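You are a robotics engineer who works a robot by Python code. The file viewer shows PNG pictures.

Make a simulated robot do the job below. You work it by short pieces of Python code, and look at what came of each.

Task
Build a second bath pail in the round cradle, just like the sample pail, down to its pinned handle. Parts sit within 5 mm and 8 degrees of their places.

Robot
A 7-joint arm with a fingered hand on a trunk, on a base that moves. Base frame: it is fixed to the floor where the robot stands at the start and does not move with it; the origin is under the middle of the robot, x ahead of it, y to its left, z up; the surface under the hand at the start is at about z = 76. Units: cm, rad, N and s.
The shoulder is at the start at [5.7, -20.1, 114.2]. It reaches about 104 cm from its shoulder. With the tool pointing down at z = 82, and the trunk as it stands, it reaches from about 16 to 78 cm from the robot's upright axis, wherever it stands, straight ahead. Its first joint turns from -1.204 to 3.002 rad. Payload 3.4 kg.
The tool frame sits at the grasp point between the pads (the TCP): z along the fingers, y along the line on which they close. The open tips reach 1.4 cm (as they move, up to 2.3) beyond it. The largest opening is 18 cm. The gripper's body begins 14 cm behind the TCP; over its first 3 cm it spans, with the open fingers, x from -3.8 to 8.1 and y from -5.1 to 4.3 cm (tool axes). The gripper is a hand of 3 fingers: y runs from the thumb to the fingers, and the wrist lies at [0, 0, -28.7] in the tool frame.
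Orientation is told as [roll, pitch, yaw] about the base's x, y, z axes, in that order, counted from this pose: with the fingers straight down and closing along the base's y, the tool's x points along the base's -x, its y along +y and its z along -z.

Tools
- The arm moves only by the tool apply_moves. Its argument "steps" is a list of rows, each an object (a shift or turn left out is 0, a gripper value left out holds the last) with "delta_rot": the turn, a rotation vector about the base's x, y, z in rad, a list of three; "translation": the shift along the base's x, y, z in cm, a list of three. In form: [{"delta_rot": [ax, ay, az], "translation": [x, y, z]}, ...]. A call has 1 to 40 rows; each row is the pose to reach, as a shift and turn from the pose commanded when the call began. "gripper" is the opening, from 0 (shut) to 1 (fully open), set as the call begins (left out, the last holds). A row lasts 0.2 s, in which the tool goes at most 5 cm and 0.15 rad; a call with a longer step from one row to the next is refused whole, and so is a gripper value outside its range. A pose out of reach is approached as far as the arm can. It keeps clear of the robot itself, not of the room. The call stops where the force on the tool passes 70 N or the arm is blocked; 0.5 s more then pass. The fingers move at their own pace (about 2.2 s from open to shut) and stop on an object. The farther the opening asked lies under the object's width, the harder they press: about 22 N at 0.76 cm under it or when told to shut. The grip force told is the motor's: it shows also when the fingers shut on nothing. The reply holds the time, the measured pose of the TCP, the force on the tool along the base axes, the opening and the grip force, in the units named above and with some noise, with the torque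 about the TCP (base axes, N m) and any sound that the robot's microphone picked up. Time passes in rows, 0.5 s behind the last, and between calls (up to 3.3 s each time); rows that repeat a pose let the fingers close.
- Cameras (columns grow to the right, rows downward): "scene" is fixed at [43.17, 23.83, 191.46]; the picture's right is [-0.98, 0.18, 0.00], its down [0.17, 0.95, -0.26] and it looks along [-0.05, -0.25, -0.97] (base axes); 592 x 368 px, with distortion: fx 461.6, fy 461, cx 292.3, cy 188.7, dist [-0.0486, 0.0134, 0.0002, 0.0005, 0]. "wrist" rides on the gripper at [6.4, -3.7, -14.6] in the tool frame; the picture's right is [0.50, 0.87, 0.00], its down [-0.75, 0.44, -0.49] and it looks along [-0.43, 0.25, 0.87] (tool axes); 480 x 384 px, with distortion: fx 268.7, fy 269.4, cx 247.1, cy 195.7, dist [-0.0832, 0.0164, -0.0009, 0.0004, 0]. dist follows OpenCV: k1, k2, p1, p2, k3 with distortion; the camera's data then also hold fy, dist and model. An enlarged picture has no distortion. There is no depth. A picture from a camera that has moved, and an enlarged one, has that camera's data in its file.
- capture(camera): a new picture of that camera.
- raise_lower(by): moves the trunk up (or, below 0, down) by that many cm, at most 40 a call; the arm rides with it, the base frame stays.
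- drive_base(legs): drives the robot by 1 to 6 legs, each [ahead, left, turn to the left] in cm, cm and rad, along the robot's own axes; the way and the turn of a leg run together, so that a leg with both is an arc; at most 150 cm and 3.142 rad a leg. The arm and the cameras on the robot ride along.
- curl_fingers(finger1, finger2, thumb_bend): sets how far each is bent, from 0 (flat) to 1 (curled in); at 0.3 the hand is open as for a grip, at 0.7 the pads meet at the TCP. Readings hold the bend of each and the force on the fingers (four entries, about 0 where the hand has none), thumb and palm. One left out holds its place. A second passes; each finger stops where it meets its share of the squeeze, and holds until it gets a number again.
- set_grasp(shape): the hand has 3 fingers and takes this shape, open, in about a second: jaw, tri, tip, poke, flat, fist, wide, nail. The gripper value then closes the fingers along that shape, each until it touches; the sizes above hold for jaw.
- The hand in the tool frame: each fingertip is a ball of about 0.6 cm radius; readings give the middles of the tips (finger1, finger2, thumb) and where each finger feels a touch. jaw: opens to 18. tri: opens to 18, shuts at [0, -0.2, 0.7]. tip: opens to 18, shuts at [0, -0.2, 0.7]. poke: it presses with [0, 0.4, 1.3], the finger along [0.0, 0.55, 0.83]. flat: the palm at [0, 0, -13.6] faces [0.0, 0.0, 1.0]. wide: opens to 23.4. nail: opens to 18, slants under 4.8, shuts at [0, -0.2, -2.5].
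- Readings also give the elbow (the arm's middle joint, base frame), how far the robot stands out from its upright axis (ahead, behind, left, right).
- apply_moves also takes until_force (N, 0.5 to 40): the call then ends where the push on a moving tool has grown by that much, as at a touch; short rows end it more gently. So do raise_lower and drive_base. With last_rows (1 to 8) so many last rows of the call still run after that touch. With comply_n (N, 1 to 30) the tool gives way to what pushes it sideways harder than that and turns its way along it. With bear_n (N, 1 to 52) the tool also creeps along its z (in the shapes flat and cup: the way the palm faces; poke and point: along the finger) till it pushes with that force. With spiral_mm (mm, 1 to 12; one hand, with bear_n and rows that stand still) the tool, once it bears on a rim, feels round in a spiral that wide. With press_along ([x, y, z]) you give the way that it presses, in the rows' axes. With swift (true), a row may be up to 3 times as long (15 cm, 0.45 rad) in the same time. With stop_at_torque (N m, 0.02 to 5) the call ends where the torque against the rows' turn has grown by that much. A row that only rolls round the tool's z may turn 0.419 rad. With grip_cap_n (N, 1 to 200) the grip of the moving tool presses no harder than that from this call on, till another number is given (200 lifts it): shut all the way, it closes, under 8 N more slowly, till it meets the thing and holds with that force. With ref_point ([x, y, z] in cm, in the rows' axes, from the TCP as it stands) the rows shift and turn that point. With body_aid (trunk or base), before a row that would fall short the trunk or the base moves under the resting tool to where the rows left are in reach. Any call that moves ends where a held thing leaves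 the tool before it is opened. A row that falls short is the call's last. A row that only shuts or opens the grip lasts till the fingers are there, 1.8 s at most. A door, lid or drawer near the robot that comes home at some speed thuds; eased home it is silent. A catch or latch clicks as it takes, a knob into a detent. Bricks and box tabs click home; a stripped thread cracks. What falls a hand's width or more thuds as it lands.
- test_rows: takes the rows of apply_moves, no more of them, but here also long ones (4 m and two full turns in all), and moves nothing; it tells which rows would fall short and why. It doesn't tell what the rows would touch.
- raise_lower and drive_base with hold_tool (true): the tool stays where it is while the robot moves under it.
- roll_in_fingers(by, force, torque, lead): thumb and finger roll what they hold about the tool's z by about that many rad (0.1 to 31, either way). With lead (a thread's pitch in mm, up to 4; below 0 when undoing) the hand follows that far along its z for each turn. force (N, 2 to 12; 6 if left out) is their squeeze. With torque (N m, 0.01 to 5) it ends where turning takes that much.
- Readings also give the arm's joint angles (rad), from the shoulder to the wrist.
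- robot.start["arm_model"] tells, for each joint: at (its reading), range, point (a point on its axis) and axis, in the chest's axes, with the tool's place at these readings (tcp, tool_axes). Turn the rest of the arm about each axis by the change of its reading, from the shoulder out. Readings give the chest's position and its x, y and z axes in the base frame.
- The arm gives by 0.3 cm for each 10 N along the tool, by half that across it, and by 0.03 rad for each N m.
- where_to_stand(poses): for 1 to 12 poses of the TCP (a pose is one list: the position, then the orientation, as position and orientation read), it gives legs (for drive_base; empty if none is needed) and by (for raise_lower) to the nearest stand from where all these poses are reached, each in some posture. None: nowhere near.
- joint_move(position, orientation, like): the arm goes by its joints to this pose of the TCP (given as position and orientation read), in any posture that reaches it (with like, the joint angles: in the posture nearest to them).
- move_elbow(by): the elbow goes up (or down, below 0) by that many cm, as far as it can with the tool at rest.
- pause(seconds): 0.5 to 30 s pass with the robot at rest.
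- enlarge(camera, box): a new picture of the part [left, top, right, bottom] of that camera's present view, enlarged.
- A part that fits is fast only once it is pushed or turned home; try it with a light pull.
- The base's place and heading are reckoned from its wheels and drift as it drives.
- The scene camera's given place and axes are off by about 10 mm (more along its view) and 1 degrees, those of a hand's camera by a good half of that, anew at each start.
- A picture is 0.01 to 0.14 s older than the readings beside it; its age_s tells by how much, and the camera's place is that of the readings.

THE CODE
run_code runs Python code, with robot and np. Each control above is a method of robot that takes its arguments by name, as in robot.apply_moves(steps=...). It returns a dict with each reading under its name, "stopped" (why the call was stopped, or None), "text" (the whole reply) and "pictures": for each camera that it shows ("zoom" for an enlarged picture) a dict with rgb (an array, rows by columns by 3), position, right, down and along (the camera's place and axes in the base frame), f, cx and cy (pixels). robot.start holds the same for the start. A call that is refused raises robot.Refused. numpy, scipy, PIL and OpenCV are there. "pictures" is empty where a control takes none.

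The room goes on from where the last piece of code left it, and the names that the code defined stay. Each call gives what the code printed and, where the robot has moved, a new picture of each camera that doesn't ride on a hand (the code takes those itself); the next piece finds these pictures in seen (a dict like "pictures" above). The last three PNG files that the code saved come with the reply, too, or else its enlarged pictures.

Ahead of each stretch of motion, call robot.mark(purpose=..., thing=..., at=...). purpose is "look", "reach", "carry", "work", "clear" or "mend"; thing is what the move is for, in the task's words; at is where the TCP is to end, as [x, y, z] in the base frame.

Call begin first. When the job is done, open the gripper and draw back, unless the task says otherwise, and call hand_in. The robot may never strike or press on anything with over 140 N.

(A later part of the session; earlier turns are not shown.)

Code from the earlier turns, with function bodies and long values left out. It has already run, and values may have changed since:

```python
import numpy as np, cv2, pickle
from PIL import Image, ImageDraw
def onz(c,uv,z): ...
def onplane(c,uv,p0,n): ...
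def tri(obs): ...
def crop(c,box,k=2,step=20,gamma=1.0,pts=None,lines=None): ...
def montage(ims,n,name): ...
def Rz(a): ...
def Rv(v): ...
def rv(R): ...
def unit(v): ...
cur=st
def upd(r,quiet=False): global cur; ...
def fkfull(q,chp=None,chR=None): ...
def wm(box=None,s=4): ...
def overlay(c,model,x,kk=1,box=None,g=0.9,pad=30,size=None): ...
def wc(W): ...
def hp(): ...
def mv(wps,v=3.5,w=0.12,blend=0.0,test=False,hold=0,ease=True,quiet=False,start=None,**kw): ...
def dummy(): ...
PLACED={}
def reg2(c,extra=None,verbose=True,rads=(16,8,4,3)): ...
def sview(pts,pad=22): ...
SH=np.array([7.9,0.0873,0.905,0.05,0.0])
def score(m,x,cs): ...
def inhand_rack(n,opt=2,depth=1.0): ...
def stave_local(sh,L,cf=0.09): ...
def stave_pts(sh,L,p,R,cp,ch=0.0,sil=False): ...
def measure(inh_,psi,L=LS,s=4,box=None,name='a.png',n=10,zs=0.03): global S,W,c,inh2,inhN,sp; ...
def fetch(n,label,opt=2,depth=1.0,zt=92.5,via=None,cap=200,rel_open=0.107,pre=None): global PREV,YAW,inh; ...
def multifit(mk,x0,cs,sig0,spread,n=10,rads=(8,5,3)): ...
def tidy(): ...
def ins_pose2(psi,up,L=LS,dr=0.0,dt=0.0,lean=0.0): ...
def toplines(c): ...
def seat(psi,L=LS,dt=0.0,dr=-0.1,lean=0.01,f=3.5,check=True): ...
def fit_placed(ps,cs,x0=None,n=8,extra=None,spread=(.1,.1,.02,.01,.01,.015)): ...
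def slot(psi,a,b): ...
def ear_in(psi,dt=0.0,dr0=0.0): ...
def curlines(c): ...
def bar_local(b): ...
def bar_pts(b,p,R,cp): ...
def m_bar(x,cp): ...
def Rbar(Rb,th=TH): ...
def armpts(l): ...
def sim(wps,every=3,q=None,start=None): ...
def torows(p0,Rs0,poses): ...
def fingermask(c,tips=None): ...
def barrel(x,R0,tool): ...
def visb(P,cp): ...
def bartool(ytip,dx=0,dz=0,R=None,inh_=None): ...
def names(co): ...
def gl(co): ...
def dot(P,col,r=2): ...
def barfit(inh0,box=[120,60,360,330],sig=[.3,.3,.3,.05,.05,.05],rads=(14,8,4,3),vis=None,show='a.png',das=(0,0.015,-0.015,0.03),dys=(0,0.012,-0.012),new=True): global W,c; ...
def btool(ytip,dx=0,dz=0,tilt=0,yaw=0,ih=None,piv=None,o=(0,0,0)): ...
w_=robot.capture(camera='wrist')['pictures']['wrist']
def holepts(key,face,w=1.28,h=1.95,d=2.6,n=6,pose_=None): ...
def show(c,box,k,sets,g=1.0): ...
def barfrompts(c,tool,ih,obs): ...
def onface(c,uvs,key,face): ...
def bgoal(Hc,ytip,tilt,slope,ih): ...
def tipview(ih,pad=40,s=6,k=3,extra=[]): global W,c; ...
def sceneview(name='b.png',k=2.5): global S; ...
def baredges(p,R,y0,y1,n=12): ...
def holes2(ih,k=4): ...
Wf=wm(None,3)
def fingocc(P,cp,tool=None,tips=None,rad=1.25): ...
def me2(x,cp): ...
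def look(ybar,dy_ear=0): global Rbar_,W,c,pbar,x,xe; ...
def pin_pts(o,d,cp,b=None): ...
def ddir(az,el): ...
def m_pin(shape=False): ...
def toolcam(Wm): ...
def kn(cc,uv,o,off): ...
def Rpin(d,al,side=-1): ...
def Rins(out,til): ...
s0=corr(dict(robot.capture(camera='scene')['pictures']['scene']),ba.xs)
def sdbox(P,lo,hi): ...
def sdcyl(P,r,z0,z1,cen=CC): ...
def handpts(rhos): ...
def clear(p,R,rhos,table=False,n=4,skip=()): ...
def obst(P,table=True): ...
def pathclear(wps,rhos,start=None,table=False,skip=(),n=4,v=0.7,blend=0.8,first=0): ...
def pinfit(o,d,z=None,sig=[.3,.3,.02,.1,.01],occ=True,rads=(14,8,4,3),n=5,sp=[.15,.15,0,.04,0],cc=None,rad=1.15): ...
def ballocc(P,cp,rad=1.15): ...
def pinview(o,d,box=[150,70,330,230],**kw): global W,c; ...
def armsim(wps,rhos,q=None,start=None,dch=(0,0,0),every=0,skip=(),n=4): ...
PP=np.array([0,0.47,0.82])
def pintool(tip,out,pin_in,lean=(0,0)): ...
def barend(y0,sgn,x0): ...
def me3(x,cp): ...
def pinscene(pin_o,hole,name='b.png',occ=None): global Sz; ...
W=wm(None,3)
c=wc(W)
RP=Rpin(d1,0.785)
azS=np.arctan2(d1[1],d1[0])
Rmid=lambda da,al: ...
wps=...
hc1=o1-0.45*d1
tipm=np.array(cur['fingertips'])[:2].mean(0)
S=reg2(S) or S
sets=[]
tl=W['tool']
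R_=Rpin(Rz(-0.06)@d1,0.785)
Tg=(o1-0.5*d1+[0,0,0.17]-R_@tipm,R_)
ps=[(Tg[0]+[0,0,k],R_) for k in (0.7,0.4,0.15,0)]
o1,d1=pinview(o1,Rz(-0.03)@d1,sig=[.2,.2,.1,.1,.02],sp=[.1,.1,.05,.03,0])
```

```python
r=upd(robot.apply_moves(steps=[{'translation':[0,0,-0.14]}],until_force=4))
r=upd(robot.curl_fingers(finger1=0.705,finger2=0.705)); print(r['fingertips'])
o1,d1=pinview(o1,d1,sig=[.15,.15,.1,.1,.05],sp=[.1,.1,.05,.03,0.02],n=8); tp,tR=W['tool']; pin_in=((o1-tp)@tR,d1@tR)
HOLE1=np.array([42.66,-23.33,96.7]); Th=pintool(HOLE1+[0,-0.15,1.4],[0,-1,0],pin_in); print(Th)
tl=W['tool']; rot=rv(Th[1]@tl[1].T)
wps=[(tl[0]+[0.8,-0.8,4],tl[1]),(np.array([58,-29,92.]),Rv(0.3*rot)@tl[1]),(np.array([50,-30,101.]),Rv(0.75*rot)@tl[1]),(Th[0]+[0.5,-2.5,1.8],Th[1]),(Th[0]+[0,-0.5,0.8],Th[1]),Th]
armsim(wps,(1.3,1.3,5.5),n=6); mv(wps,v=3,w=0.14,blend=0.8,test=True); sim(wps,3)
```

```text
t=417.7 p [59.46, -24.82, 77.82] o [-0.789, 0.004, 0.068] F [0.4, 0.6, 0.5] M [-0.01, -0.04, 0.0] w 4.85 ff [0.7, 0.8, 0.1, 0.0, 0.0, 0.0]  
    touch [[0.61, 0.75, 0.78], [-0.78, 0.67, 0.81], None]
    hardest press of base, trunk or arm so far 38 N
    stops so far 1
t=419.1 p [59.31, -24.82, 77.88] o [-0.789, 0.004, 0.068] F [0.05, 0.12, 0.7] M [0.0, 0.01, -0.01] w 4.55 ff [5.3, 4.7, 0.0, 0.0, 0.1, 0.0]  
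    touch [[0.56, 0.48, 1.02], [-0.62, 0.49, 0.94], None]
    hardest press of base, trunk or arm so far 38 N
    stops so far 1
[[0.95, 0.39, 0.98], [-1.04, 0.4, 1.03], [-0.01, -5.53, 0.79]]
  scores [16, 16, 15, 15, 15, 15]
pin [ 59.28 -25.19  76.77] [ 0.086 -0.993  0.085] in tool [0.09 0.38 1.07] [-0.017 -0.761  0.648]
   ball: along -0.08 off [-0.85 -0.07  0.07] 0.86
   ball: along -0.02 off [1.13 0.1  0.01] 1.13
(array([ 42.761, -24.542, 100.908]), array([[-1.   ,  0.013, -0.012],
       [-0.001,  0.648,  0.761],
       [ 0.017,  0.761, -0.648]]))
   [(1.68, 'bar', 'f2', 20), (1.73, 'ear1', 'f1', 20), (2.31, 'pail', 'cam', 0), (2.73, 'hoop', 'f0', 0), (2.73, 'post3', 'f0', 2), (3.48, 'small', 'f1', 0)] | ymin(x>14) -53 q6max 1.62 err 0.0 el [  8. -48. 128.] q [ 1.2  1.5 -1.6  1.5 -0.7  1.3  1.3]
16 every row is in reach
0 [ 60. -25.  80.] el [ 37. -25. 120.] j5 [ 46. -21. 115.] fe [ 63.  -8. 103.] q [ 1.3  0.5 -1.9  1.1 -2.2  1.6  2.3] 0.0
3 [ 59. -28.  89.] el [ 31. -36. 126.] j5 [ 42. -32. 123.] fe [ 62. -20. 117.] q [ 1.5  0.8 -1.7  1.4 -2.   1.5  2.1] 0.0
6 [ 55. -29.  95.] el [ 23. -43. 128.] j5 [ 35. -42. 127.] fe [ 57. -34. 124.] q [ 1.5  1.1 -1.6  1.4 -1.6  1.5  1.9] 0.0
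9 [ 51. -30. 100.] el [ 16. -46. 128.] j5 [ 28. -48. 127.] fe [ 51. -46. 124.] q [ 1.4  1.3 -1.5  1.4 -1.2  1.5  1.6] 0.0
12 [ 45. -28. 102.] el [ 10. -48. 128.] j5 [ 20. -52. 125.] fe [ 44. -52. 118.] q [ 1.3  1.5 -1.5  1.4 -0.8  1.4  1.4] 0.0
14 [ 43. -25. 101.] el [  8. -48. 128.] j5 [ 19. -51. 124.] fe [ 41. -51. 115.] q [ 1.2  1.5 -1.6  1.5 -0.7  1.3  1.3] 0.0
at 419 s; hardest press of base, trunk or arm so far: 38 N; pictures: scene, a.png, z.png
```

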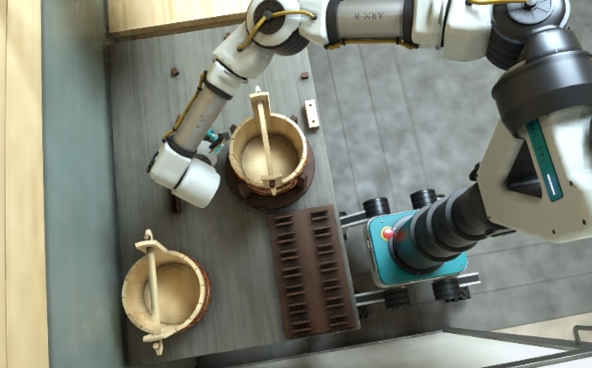

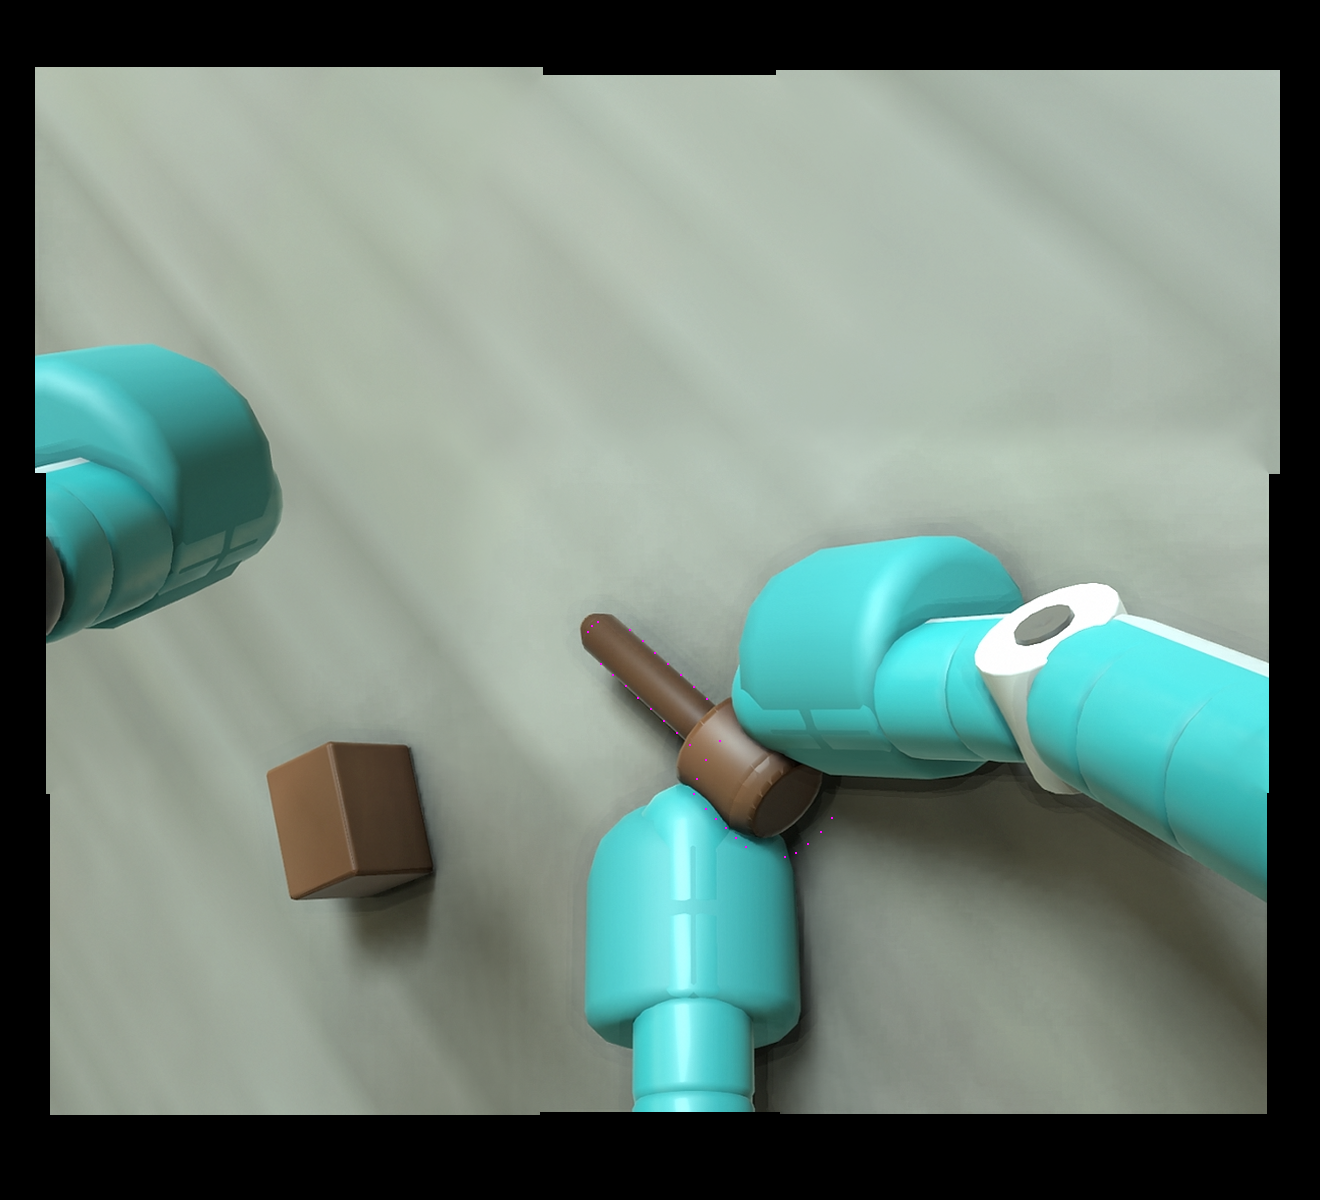

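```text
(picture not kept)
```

```python
xx,mm=pinfit(tp+tR@np.array([0.0,0.22,1.35]),tR@unit(np.array([-0.02,-0.71,0.7])),sig=[.12,.12,.12,.1,.05],sp=[.1,.1,.05,.03,.02],n=8); o1=xx[:3]; d1=ddir(xx[3],xx[4]); pin_in=((o1-tp)@tR,d1@tR); print(pin_in)
wn=robot.capture(camera='wrist')['pictures']['wrist']
print(w_['position'],Wf['position'])
montage([crop(w_,[90,340,170,384],7,10,1.0),crop(Wf,[370,1040,620,1272],2.6,20,1.0),Image.fromarray(wn['rgb']).resize((720,576)),overlay(c,mm,xx,size=500)],2,'a.png'); dummy()
```

```text
scores [20, 20, 20, 20, 20, 20]
(array([0.052, 0.195, 1.339]), array([-0.05 , -0.704,  0.709]))
[ 38.9   32.7  110.67] [ 38.48  12.95 106.84]
at 419 s; hardest press of base, trunk or arm so far: 38 N; pictures: a.png, z.png
```

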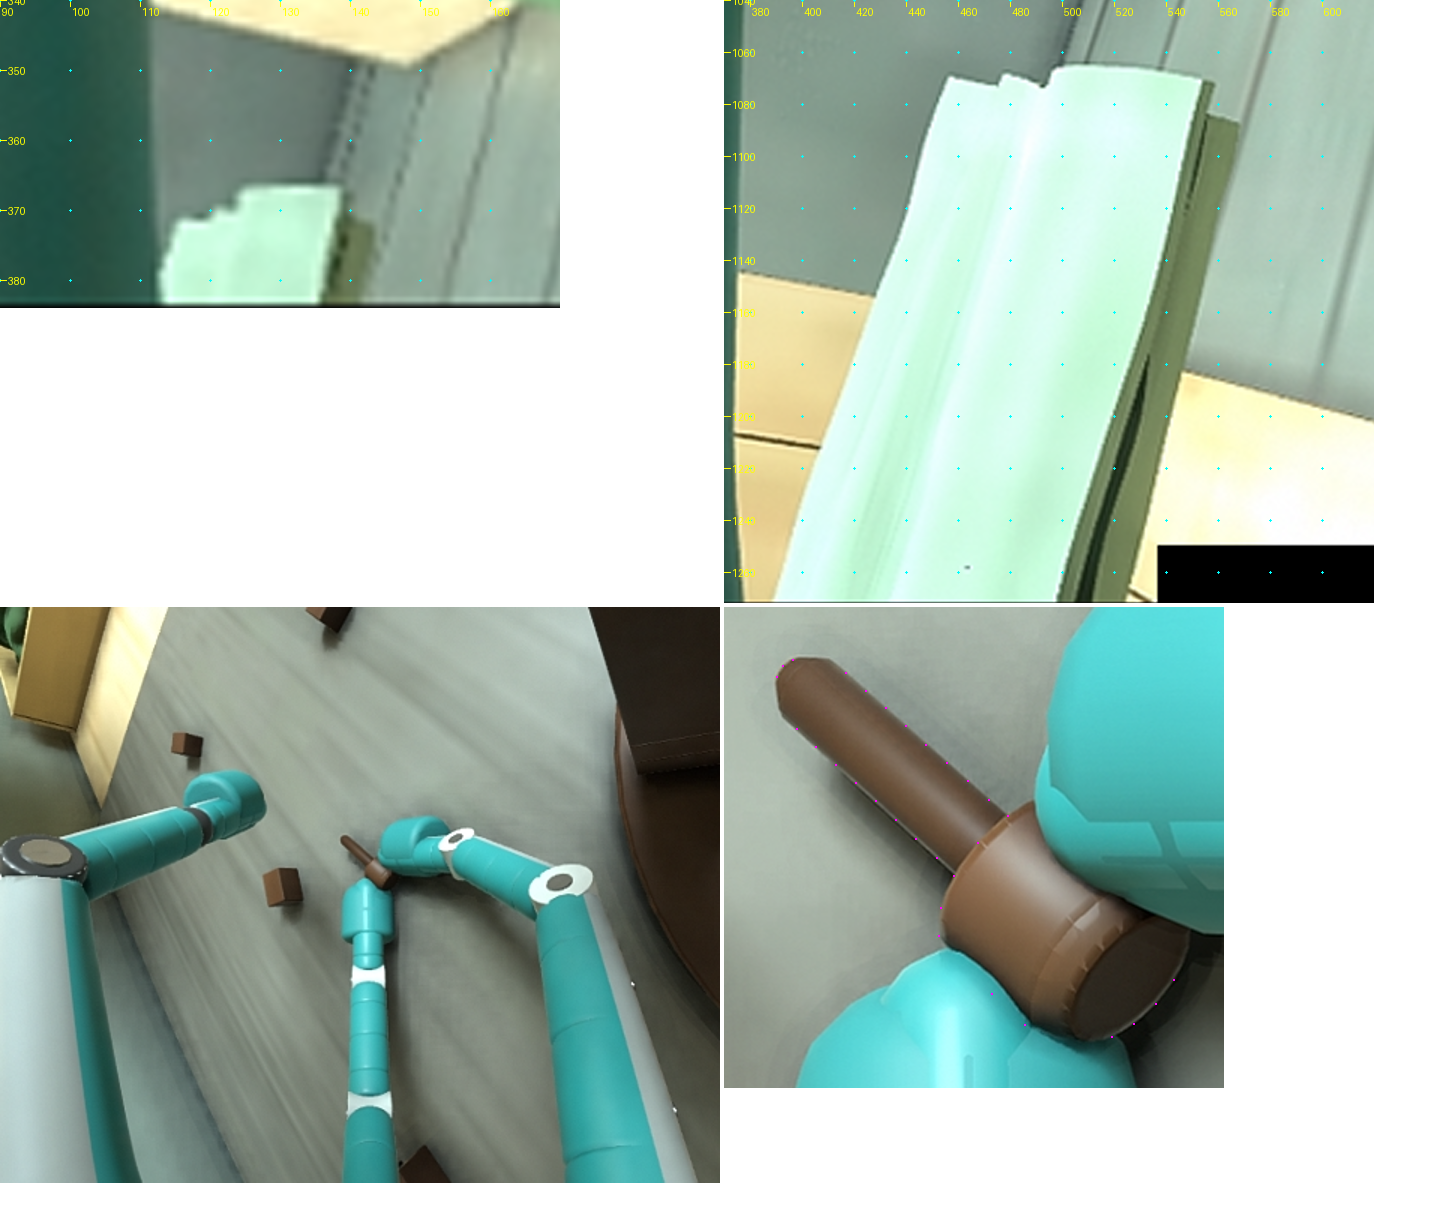

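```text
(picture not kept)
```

```python
ca_=wc(w_); cb_=wc(Wf)
for ua,ub in (((138.5,366.5),(553,1070)),((115.5,371.5),(456,1069)),((124.5,367),(497,1066))):
    try: print(tri([(ca_,ua),(cb_,ub)]))
    except Exception as e: print(e)
    print('   ',[(onplane(ca_,ua,np.array([0,y_,0]),np.array([0,1.,0]))[[0,2]].round(0).tolist(),onplane(cb_,ub,np.array([0,y_,0]),np.array([0,1.,0]))[[0,2]].round(0).tolist()) for y_ in (-55,-62,-70,-80)])
print([onplane(cb_,(500,1270),np.array([0,y_,0]),np.array([0,1.,0])).round(0) for y_ in (-55,-62,-70)])
print([onz(s0,np.array(u)/2,zz).round(0) for u in ((218,68),(640,8)) for zz in (70,76,82)])
```

```text
(array([ 50.765, -35.884, 102.347]), array([0.896, 0.896]))
    [([55.0, 99.0], [55.0, 101.0]), ([56.0, 98.0], [56.0, 101.0]), ([58.0, 97.0], [58.0, 100.0]), ([59.0, 96.0], [61.0, 99.0])]
(array([ 46.308, -35.896, 103.558]), array([1.041, 1.041]))
    [([50.0, 101.0], [48.0, 103.0]), ([51.0, 100.0], [49.0, 102.0]), ([52.0, 99.0], [50.0, 102.0]), ([53.0, 98.0], [52.0, 101.0])]
(array([ 47.572, -33.449, 103.046]), array([0.928, 0.928]))
    [([51.0, 100.0], [51.0, 102.0]), ([52.0, 99.0], [52.0, 101.0]), ([54.0, 98.0], [53.0, 101.0]), ([55.0, 97.0], [55.0, 100.0])]
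[array([ 55., -55., 113.]), array([ 57., -62., 114.]), array([ 59., -70., 115.])]
[array([ 83., -63.,  70.]), array([ 81., -58.,  76.]), array([ 79., -54.,  82.]), array([ 20., -62.,  70.]), array([ 21., -58.,  76.]), array([ 23., -53.,  82.])]
at 419 s; hardest press of base, trunk or arm so far: 38 N; pictures: none, as the robot has not moved
```

```python
import cv2
print({k:v for k,v in w_.items() if k!='rgb'}); print({k:v for k,v in ca_.items() if k!='rgb'})
K_=np.array([[268.7,0,247.1],[0,269.4,195.7],[0,0,1]]); Dk=np.array([-0.0832,0.0164,-0.0009,0.0004,0])
def rayw(cc,uv):
    n=cv2.undistortPoints(np.array([[uv]],float),K_,Dk)[0,0]; return unit(np.array(cc['along'])+n[0]*np.array(cc['right'])+n[1]*np.array(cc['down']))
for ua,ub in (((138.5,366.5),(553,1070)),((115.5,371.5),(456,1069)),((124.5,367),(497,1066)),((143.5,372),(568,1087))):
    ra=rayw(ca_,ua); pa_=np.array(ca_['position']); pb_=np.array(cb_['position']); rb=unit(onplane(cb_,ub,np.array([0,-60.,0]),np.array([0,1.,0]))-pb_)
    t_=np.linalg.lstsq(np.c_[ra,-rb],pb_-pa_,rcond=None)[0]; print(ra.round(3),rb.round(3),(pa_+t_[0]*ra).round(1),(pb_+t_[1]*rb).round(1))
```

```text
{'position': array([ 38.9 ,  32.7 , 110.67]), 'right': array([ 0.865,  0.494, -0.084]), 'down': array([ 0.385, -0.547,  0.743]), 'along': array([ 0.321, -0.675, -0.664]), 'f': 268.7, 'cx': 247.1, 'cy': 195.7, 'fy': 269.4, 'dist': array([-0.083,  0.016, -0.001,  0.   ,  0.   ]), 'model': 'radial', 'age_s': 0.016}
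{'position': array([ 38.81 ,  32.617, 110.89 ]), 'right': array([ 0.862,  0.5  , -0.083]), 'down': array([ 0.39 , -0.548,  0.74 ]), 'along': array([ 0.324, -0.67 , -0.668]), 'f': np.float64(268.9657145723139), 'cx': 247.1, 'cy': 195.7, 'fy': 269.4, 'dist': array([-0.083,  0.016, -0.001,  0.   ,  0.   ]), 'model': 'radial', 'age_s': 0.016}
[ 0.171 -0.979 -0.11 ] [ 0.233 -0.969 -0.081] [ 52.5 -45.5 102.1] [ 52.4 -45.5 102.2]
[ 0.111 -0.99  -0.086] [ 0.14  -0.988 -0.064] [ 51.3 -78.1 101.3] [ 51.3 -78.1 101.2]
[ 0.132 -0.986 -0.102] [ 0.178 -0.981 -0.074] [ 50.1 -51.7 102.2] [ 50.1 -51.7 102.2]
[ 0.19  -0.977 -0.098] [ 0.253 -0.965 -0.068] [ 55.  -50.3 102.6] [ 55.  -50.3 102.6]
at 419 s; hardest press of base, trunk or arm so far: 38 N; pictures: none, as the robot has not moved
```

```python
from PIL import Image
S_=robot.capture(camera='scene')['pictures']['scene']; W_=robot.capture(camera='wrist')['pictures']['wrist']
Image.fromarray(S_['rgb']).resize((1776,1104),Image.LANCZOS).save('a.png')
Image.fromarray(W_['rgb']).resize((1440,1152),Image.LANCZOS).save('b.png')
Image.fromarray(Wf['rgb']).resize((1440,1152),Image.LANCZOS).save('c.png')
print(pin_in,HOLE1); print(Wf['position'],Wf['along'],Wf['right'],Wf['down'])
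print({k:v for k,v in cur.items() if k not in('text','pictures')})
```

```text
(array([0.052, 0.195, 1.339]), array([-0.05 , -0.704,  0.709])) [ 42.66 -23.33  96.7 ]
[ 38.48  12.95 106.84] [ 0.327 -0.76  -0.562] [ 0.861  0.484 -0.155] [ 0.39  -0.433  0.813]
{'stopped': None, 'clock': 419.1, 'position': [59.31, -24.82, 77.88], 'orientation': [-0.789, 0.004, 0.068], 'wrist_force': [0.0, -0.5, 1.4], 'mean force': [0.05, 0.12, 0.7], 'moment': [0.0, 0.01, -0.01], 'grip_width': 4.55, 'finger_force': 5.0, 'shape': 'fingers', 'bend': [0.68, 0.68, 0.48], 'finger forces': [5.3, 4.7, 0.0, 0.0, 0.1, 0.0], 'fingertips': [[0.95, 0.39, 0.98], [-1.04, 0.4, 1.03], [-0.01, -5.53, 0.79]], 'touch': [[0.56, 0.48, 1.02], [-0.62, 0.49, 0.94], None], 'joint angles': [1.299, 0.456, -1.883, 1.087, -2.225, 1.592, 2.342], 'elbow': [36.48, -24.22, 118.93], 'trunk travel left (down, up)': [-40.5, 13.8], 'robot x, y, heading': [0.04, 9.75, 0.0], 'stands out': [68.0, 25.6, 25.4, 42.9], 'chest position': [0.74, 9.54, 129.99], 'chest axes': [[0.9999, 0.0027, -0.0163], [-0.0026, 1.0, 0.0035], [0.0163, -0.0035, 0.9999]], 'hardest press of base, trunk or arm so far': '38 N', 'stops so far': 1}
at 419 s; hardest press of base, trunk or arm so far: 38 N; pictures: a.png, b.png, c.png
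```

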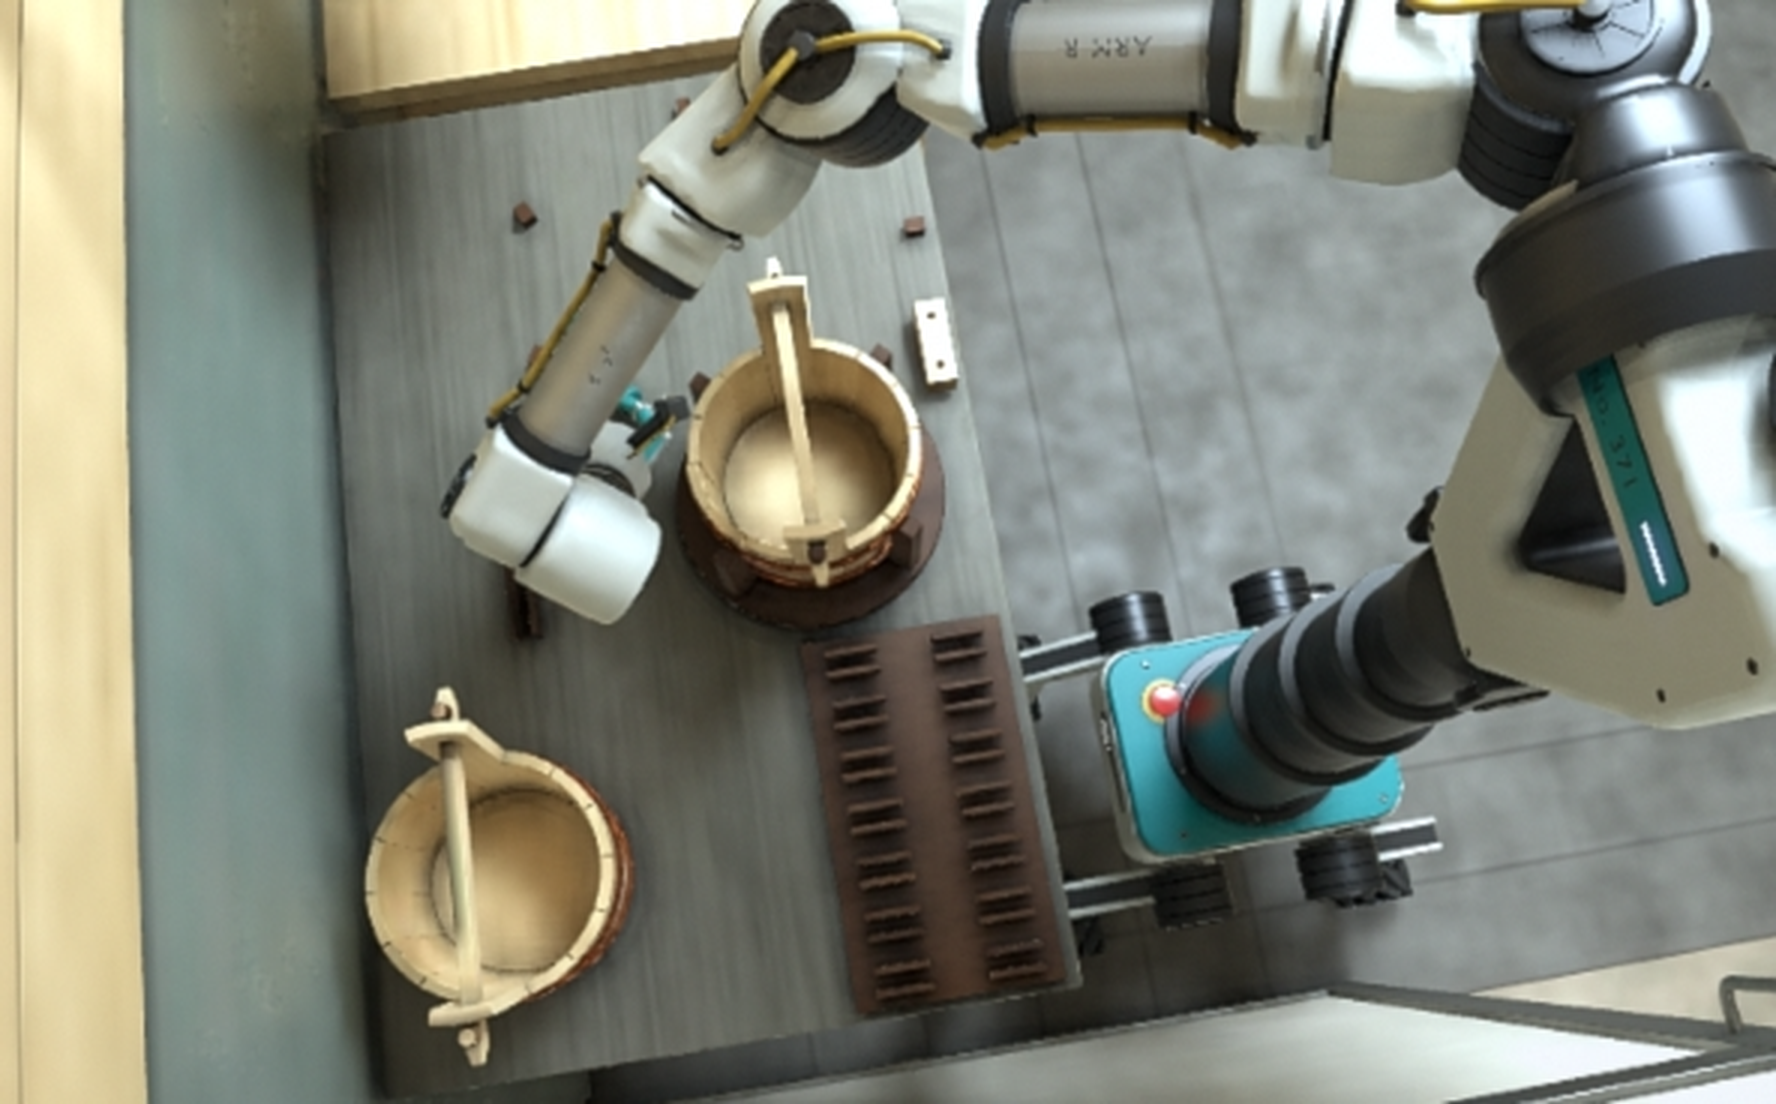

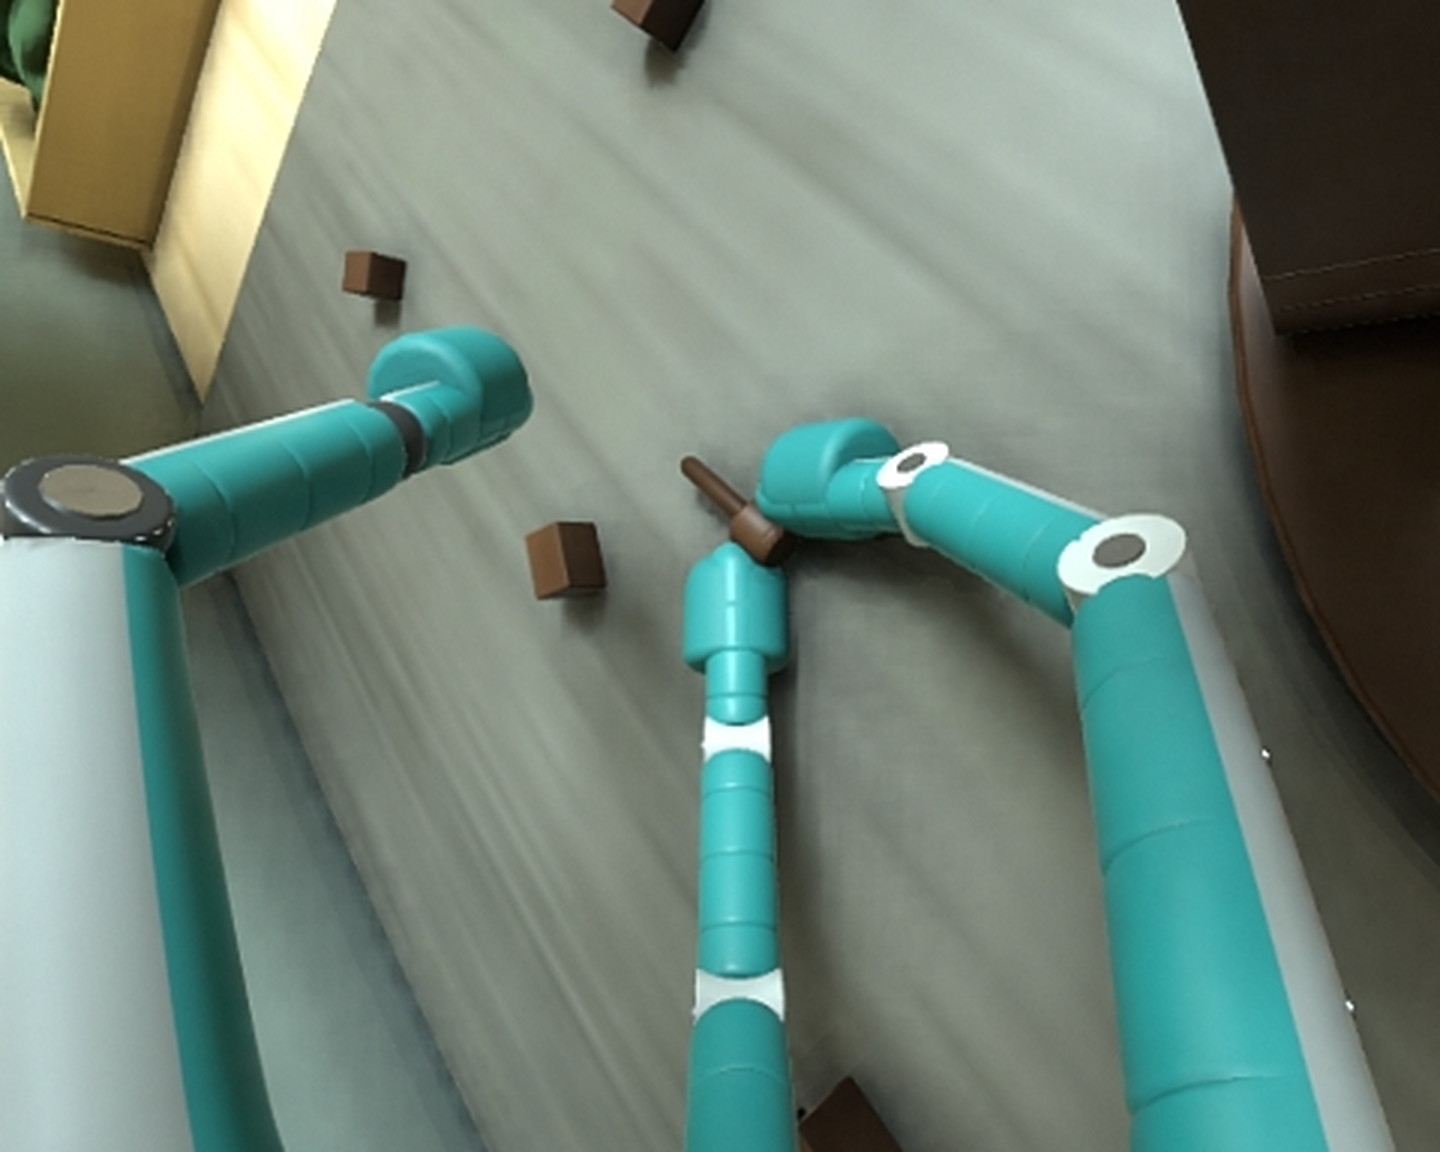

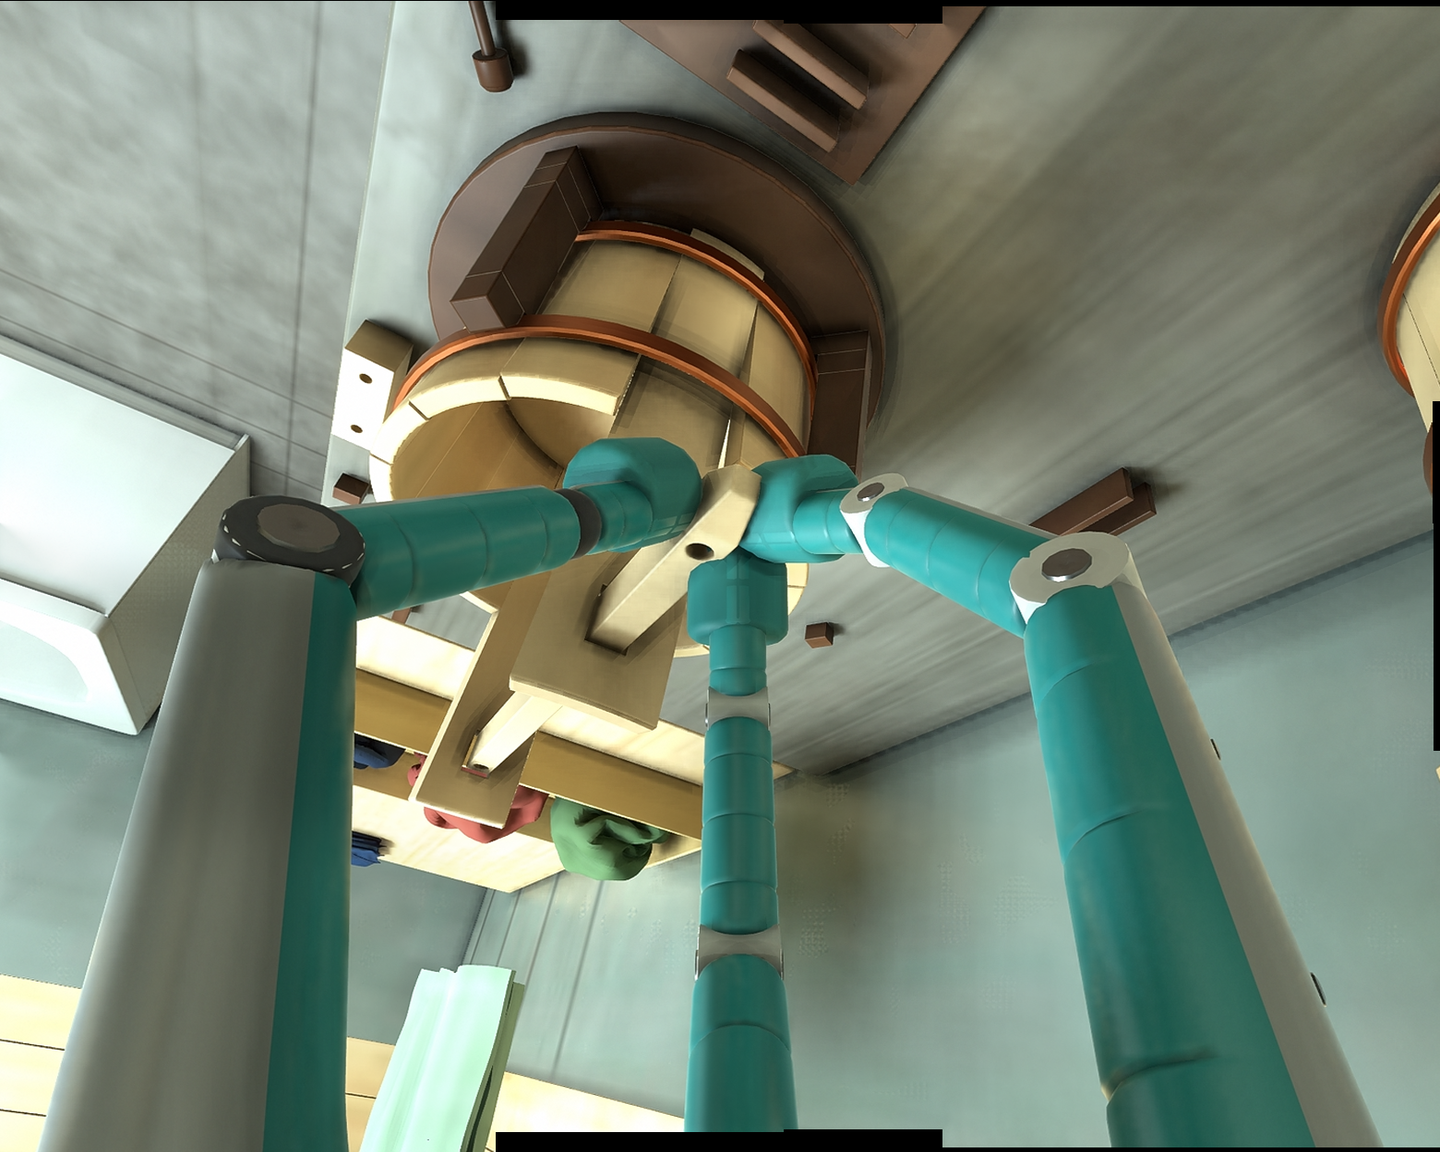

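```python
tl=hp(); Th=pintool(HOLE1+[0,-0.15,1.4],[0,-1,0],pin_in); rot=rv(Th[1]@tl[1].T); print(tl[0].round(2),Th[0].round(2),rot.round(3))
def camof(p,R):
    return dict(position=p+R@np.array([6.4,-3.7,-14.6]),right=R@unit([0.5,0.87,0]),down=R@unit([-0.75,0.44,-0.49]),along=R@unit([-0.43,0.25,0.87]))
def uv(cm,P):
    d=np.array(P)-cm['position']; return (np.array([247+268.7*(d@cm['right'])/(d@cm['along']),196+269*(d@cm['down'])/(d@cm['along'])]).T).round(0)
for p in [(52,-28,102),(50,-28,102),(48,-28,102),(48,-27,104)]:
  for k in (0,0.08):
    cm=camof(np.array(p,float),Rv(k*rot)@tl[1]); print(p,k,uv(cm,[[50,-48,102],[52,-58,102],[55,-75,101],[28,-60,100]]).tolist())
rh=None
for P1 in [(49,-28,102),(50,-28,103)]:
    wps=[(tl[0]+[0.8,-0.8,4],tl[1]),((59,-28,92),tl[1]),((55,-28.5,99),tl[1]),(P1,tl[1])]
    mv(wps,v=3.0,w=0.1,blend=2,test=True)
```

```text
[ 59.34 -24.7   77.79] [ 42.75 -24.56 101.32] [ 1.57   0.09  -0.096]
(52, -28, 102) 0 [[129.0, 10.0], [86.0, -10.0], [48.0, -32.0], [192.0, -343.0]]
(52, -28, 102) 0.08 [[99.0, -3.0], [43.0, -30.0], [-9.0, -58.0], [142.0, -430.0]]
(50, -28, 102) 0 [[122.0, 33.0], [81.0, 9.0], [45.0, -16.0], [180.0, -302.0]]
(50, -28, 102) 0.08 [[92.0, 22.0], [39.0, -8.0], [-11.0, -40.0], [131.0, -379.0]]
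(48, -28, 102) 0 [[115.0, 53.0], [76.0, 27.0], [43.0, -2.0], [170.0, -264.0]]
(48, -28, 102) 0.08 [[86.0, 45.0], [35.0, 13.0], [-13.0, -23.0], [121.0, -332.0]]
(48, -27, 104) 0 [[131.0, 56.0], [92.0, 31.0], [57.0, 3.0], [184.0, -235.0]]
(48, -27, 104) 0.08 [[103.0, 47.0], [53.0, 17.0], [4.0, -18.0], [139.0, -294.0]]
11 every row is in reach
11 every row is in reach
at 419 s; hardest press of base, trunk or arm so far: 38 N; pictures: scene
```

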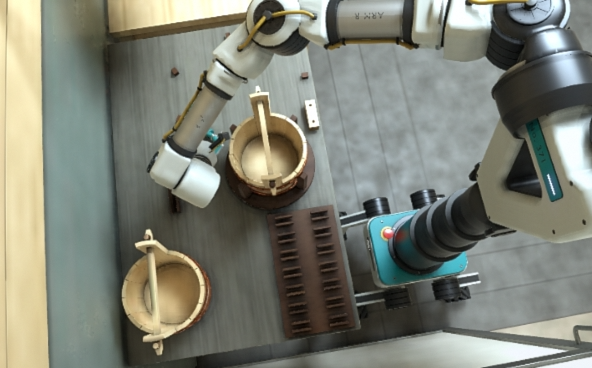

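```python
rh=(1.05,1.05,5.5)
P1=(48,-28,103.5)
wA=[(tl[0]+[0.8,-0.8,4],tl[1]),((59.5,-28,93),tl[1]),((55.5,-28.5,100.5),tl[1]),(P1,tl[1])]
print(pathclear(wA,rh,first=2))
q=armsim(wA,rh)
wB=[((44,-26.5,104.5),Rv(0.45*rot)@tl[1]),((42.3,-25.3,103.5),Rv(0.85*rot)@tl[1]),(Th[0]+[0,-0.3,0.8],Th[1]),Th]
print(pathclear(wB,rh,start=(np.array(P1,float),tl[1])))
q2=armsim(wB,rh,q=q,start=(np.array(P1,float),tl[1]))
pts,axs,fe=fkfull(q2,np.array(cur['chest position']),np.array(cur['chest axes']).T); print(pts.round(1),fe.round(1))
```

```text
[(2.39, 'pail', 'cam', 2, [59.7, -25.1, 79.8]), (2.83, 'hoop', 'f0', 2, [59.7, -25.1, 79.8]), (3.01, 'post3', 'f0', 2, [59.7, -25.1, 79.8]), (3.56, 'small', 'f1', 2, [59.7, -25.1, 79.8])]
   [(2.23, 'pail', 'cam', 0), (2.81, 'hoop', 'f0', 0), (2.99, 'post3', 'f0', 0), (3.54, 'small', 'f1', 0)] | ymin(x>14) -37 q6max 2.01 err 0.0 el [ 29. -37. 133.] q [ 1.7  0.9 -1.8  1.9 -2.   2.   2.4]
[(1.97, 'ear1', 'f1', 40, [42.8, -24.6, 101.3]), (2.09, 'bar', 'f2', 40, [42.8, -24.6, 101.3]), (9.2, 'pail', 'f2', 40, [42.8, -24.6, 101.3]), (10.87, 'hoop', 'f2', 40, [42.8, -24.6, 101.3])]
   [(1.97, 'ear1', 'f1', 16), (2.09, 'bar', 'f2', 16), (9.2, 'pail', 'f2', 16), (10.87, 'hoop', 'f2', 16)] | ymin(x>14) -51 q6max 1.96 err 0.0 el [  9. -48. 129.] q [ 1.5  1.5 -1.8  1.5 -0.8  1.3  1.4]
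[[  2.3  -2.6 130. ]
 [  2.4 -10.1 130. ]
 [  3.4 -21.6 129.9]
 [  8.7 -48.1 128.6]
 [ 19.6 -50.7 124.9]
 [ 43.8 -44.8 121.7]
 [ 43.6 -40.9 117.8]] [ 42.5 -49.4 117.1]
at 419 s; hardest press of base, trunk or arm so far: 38 N; pictures: none, as the robot has not moved
```

```python
robot.mark(purpose='carry',thing='second pin',at=[float(v) for v in Th[0]])
wA=[(tl[0]+[0.8,-0.8,4],tl[1]),((59.5,-27.5,93),tl[1]),((55.5,-28,100.5),tl[1]),((48,-27.5,104),tl[1])]
r=mv(wA,v=2.8,w=0.1,blend=2)
Wt=robot.capture(camera='wrist')['pictures']['wrist']
Image.fromarray(Wt['rgb']).resize((1440,1152),Image.LANCZOS).save('a.png'); print(cur['finger forces'],cur['joint angles'],cur['elbow'])
```

```text
t=422.4 p [48.16, -27.61, 104.09] o [-0.783, 0.004, 0.063] F [-0.2, -0.8, 0.3] M [0.03, 0.0, 0.04] w 4.71 ff [5.7, 5.4, 0.1, 0.1, 0.0, 0.0]  
    touch [[0.63, 0.64, 1.02], [-0.63, 0.64, 1.0], None]
    hardest press of base, trunk or arm so far 38 N
    stops so far 1
[5.7, 5.4, 0.1, 0.1, 0.0, 0.0] [1.909, 0.806, -2.061, 1.857, -1.897, 1.906, 2.473] [30.09, -36.05, 137.43]
at 422 s; hardest press of base, trunk or arm so far: 38 N; pictures: scene, a.png
```

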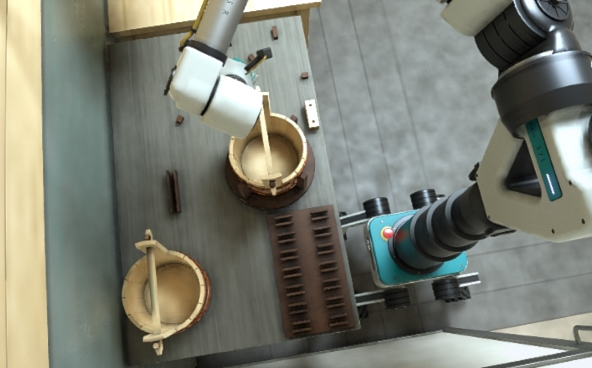

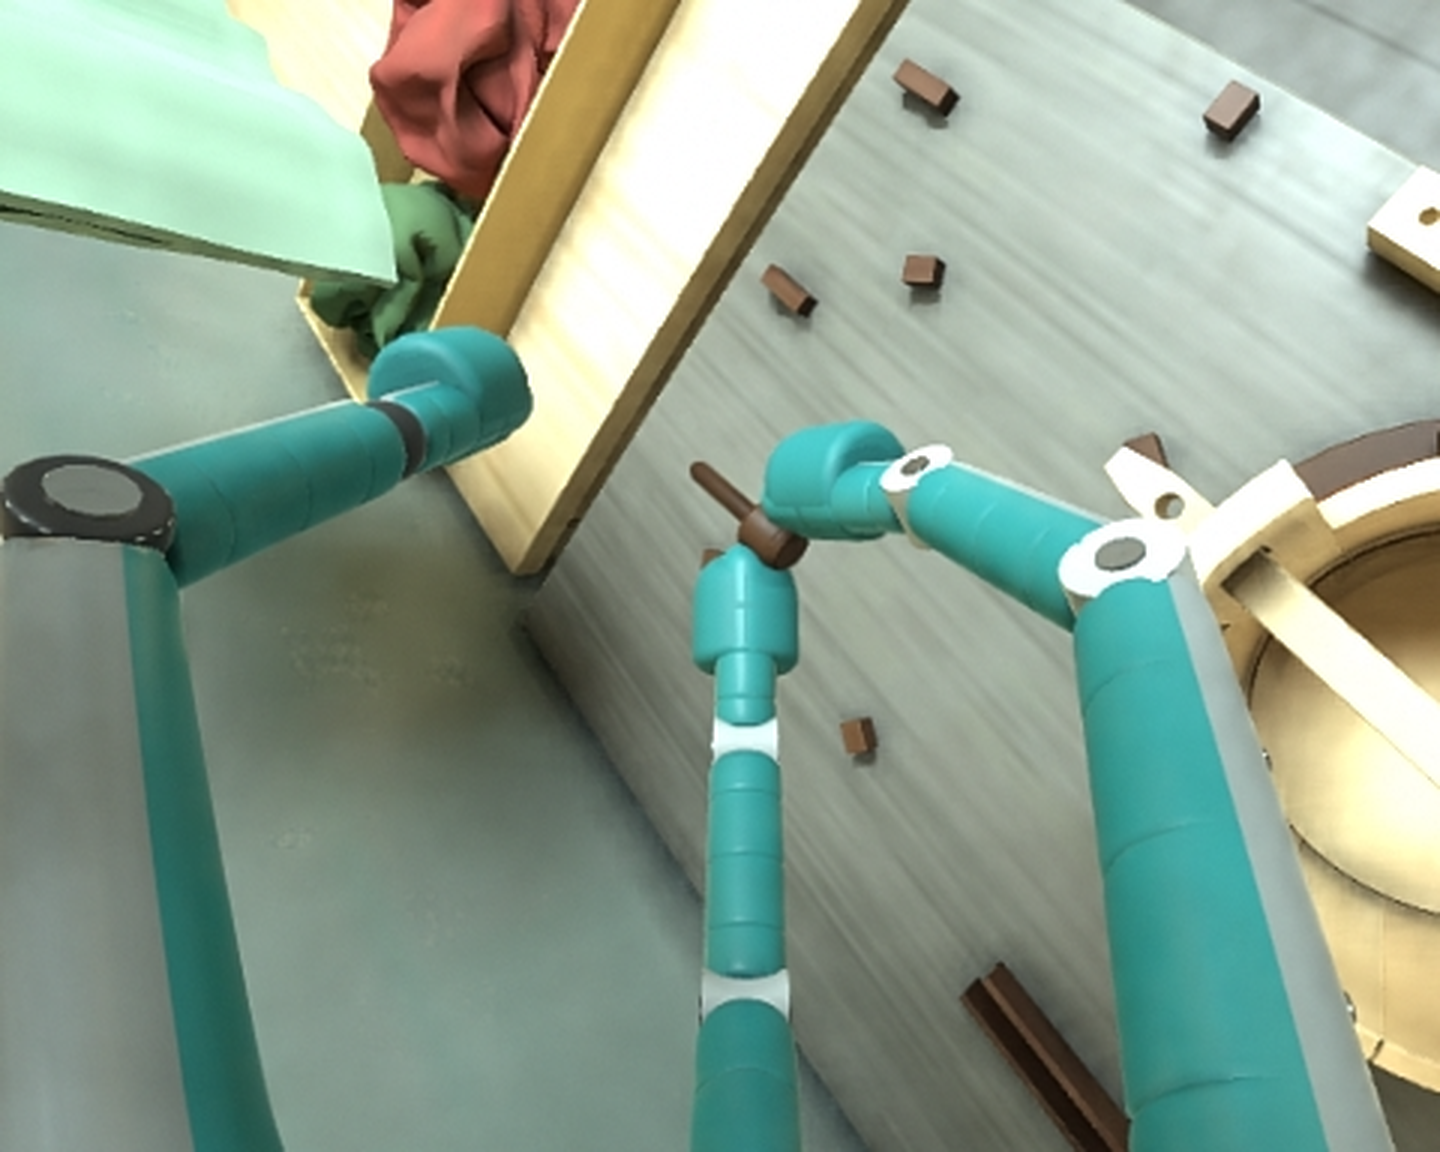

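```python
print(Wf['rgb'].shape,{k:v for k,v in Wf.items() if k in('f','cx','cy','dist')})
k=Wf['rgb'].shape[1]/1440
Wt2=wm([0,0,200,130],3)
Image.fromarray(Wt2['rgb']).save('a.png'); print(Wt2['rgb'].shape)
Image.fromarray(Wf['rgb']).crop([int(v*k) for v in (330,930,580,1152)]).resize((1000,888),Image.LANCZOS).save('b.png'); dummy()
```

```text
(1272, 1560, 3) {'f': 806.0999999999999, 'cx': 801.3000000000001, 'cy': 647.0999999999999}
(510, 720, 3)
at 422 s; hardest press of base, trunk or arm so far: 38 N; pictures: a.png, b.png, z.png
```

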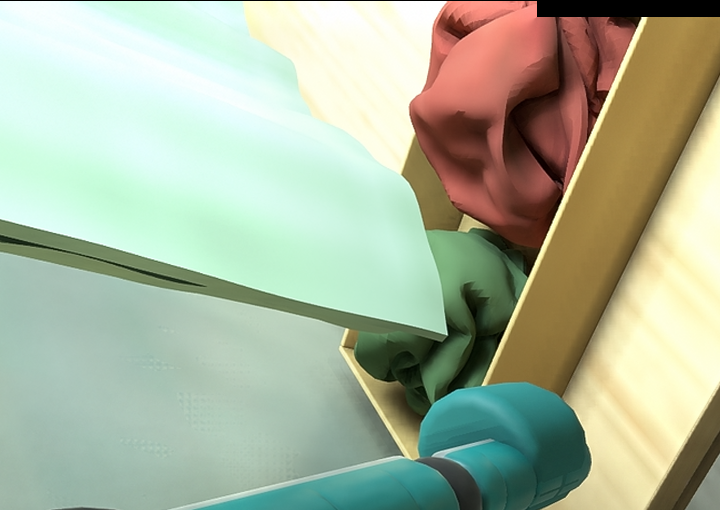

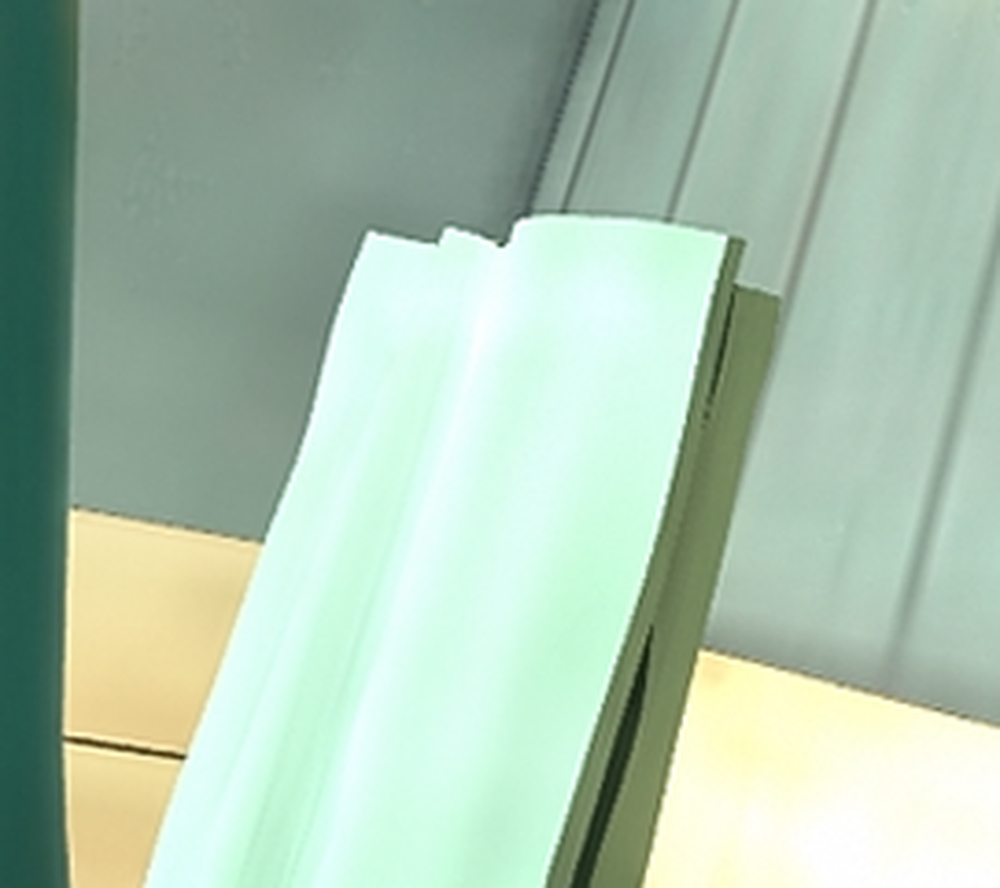

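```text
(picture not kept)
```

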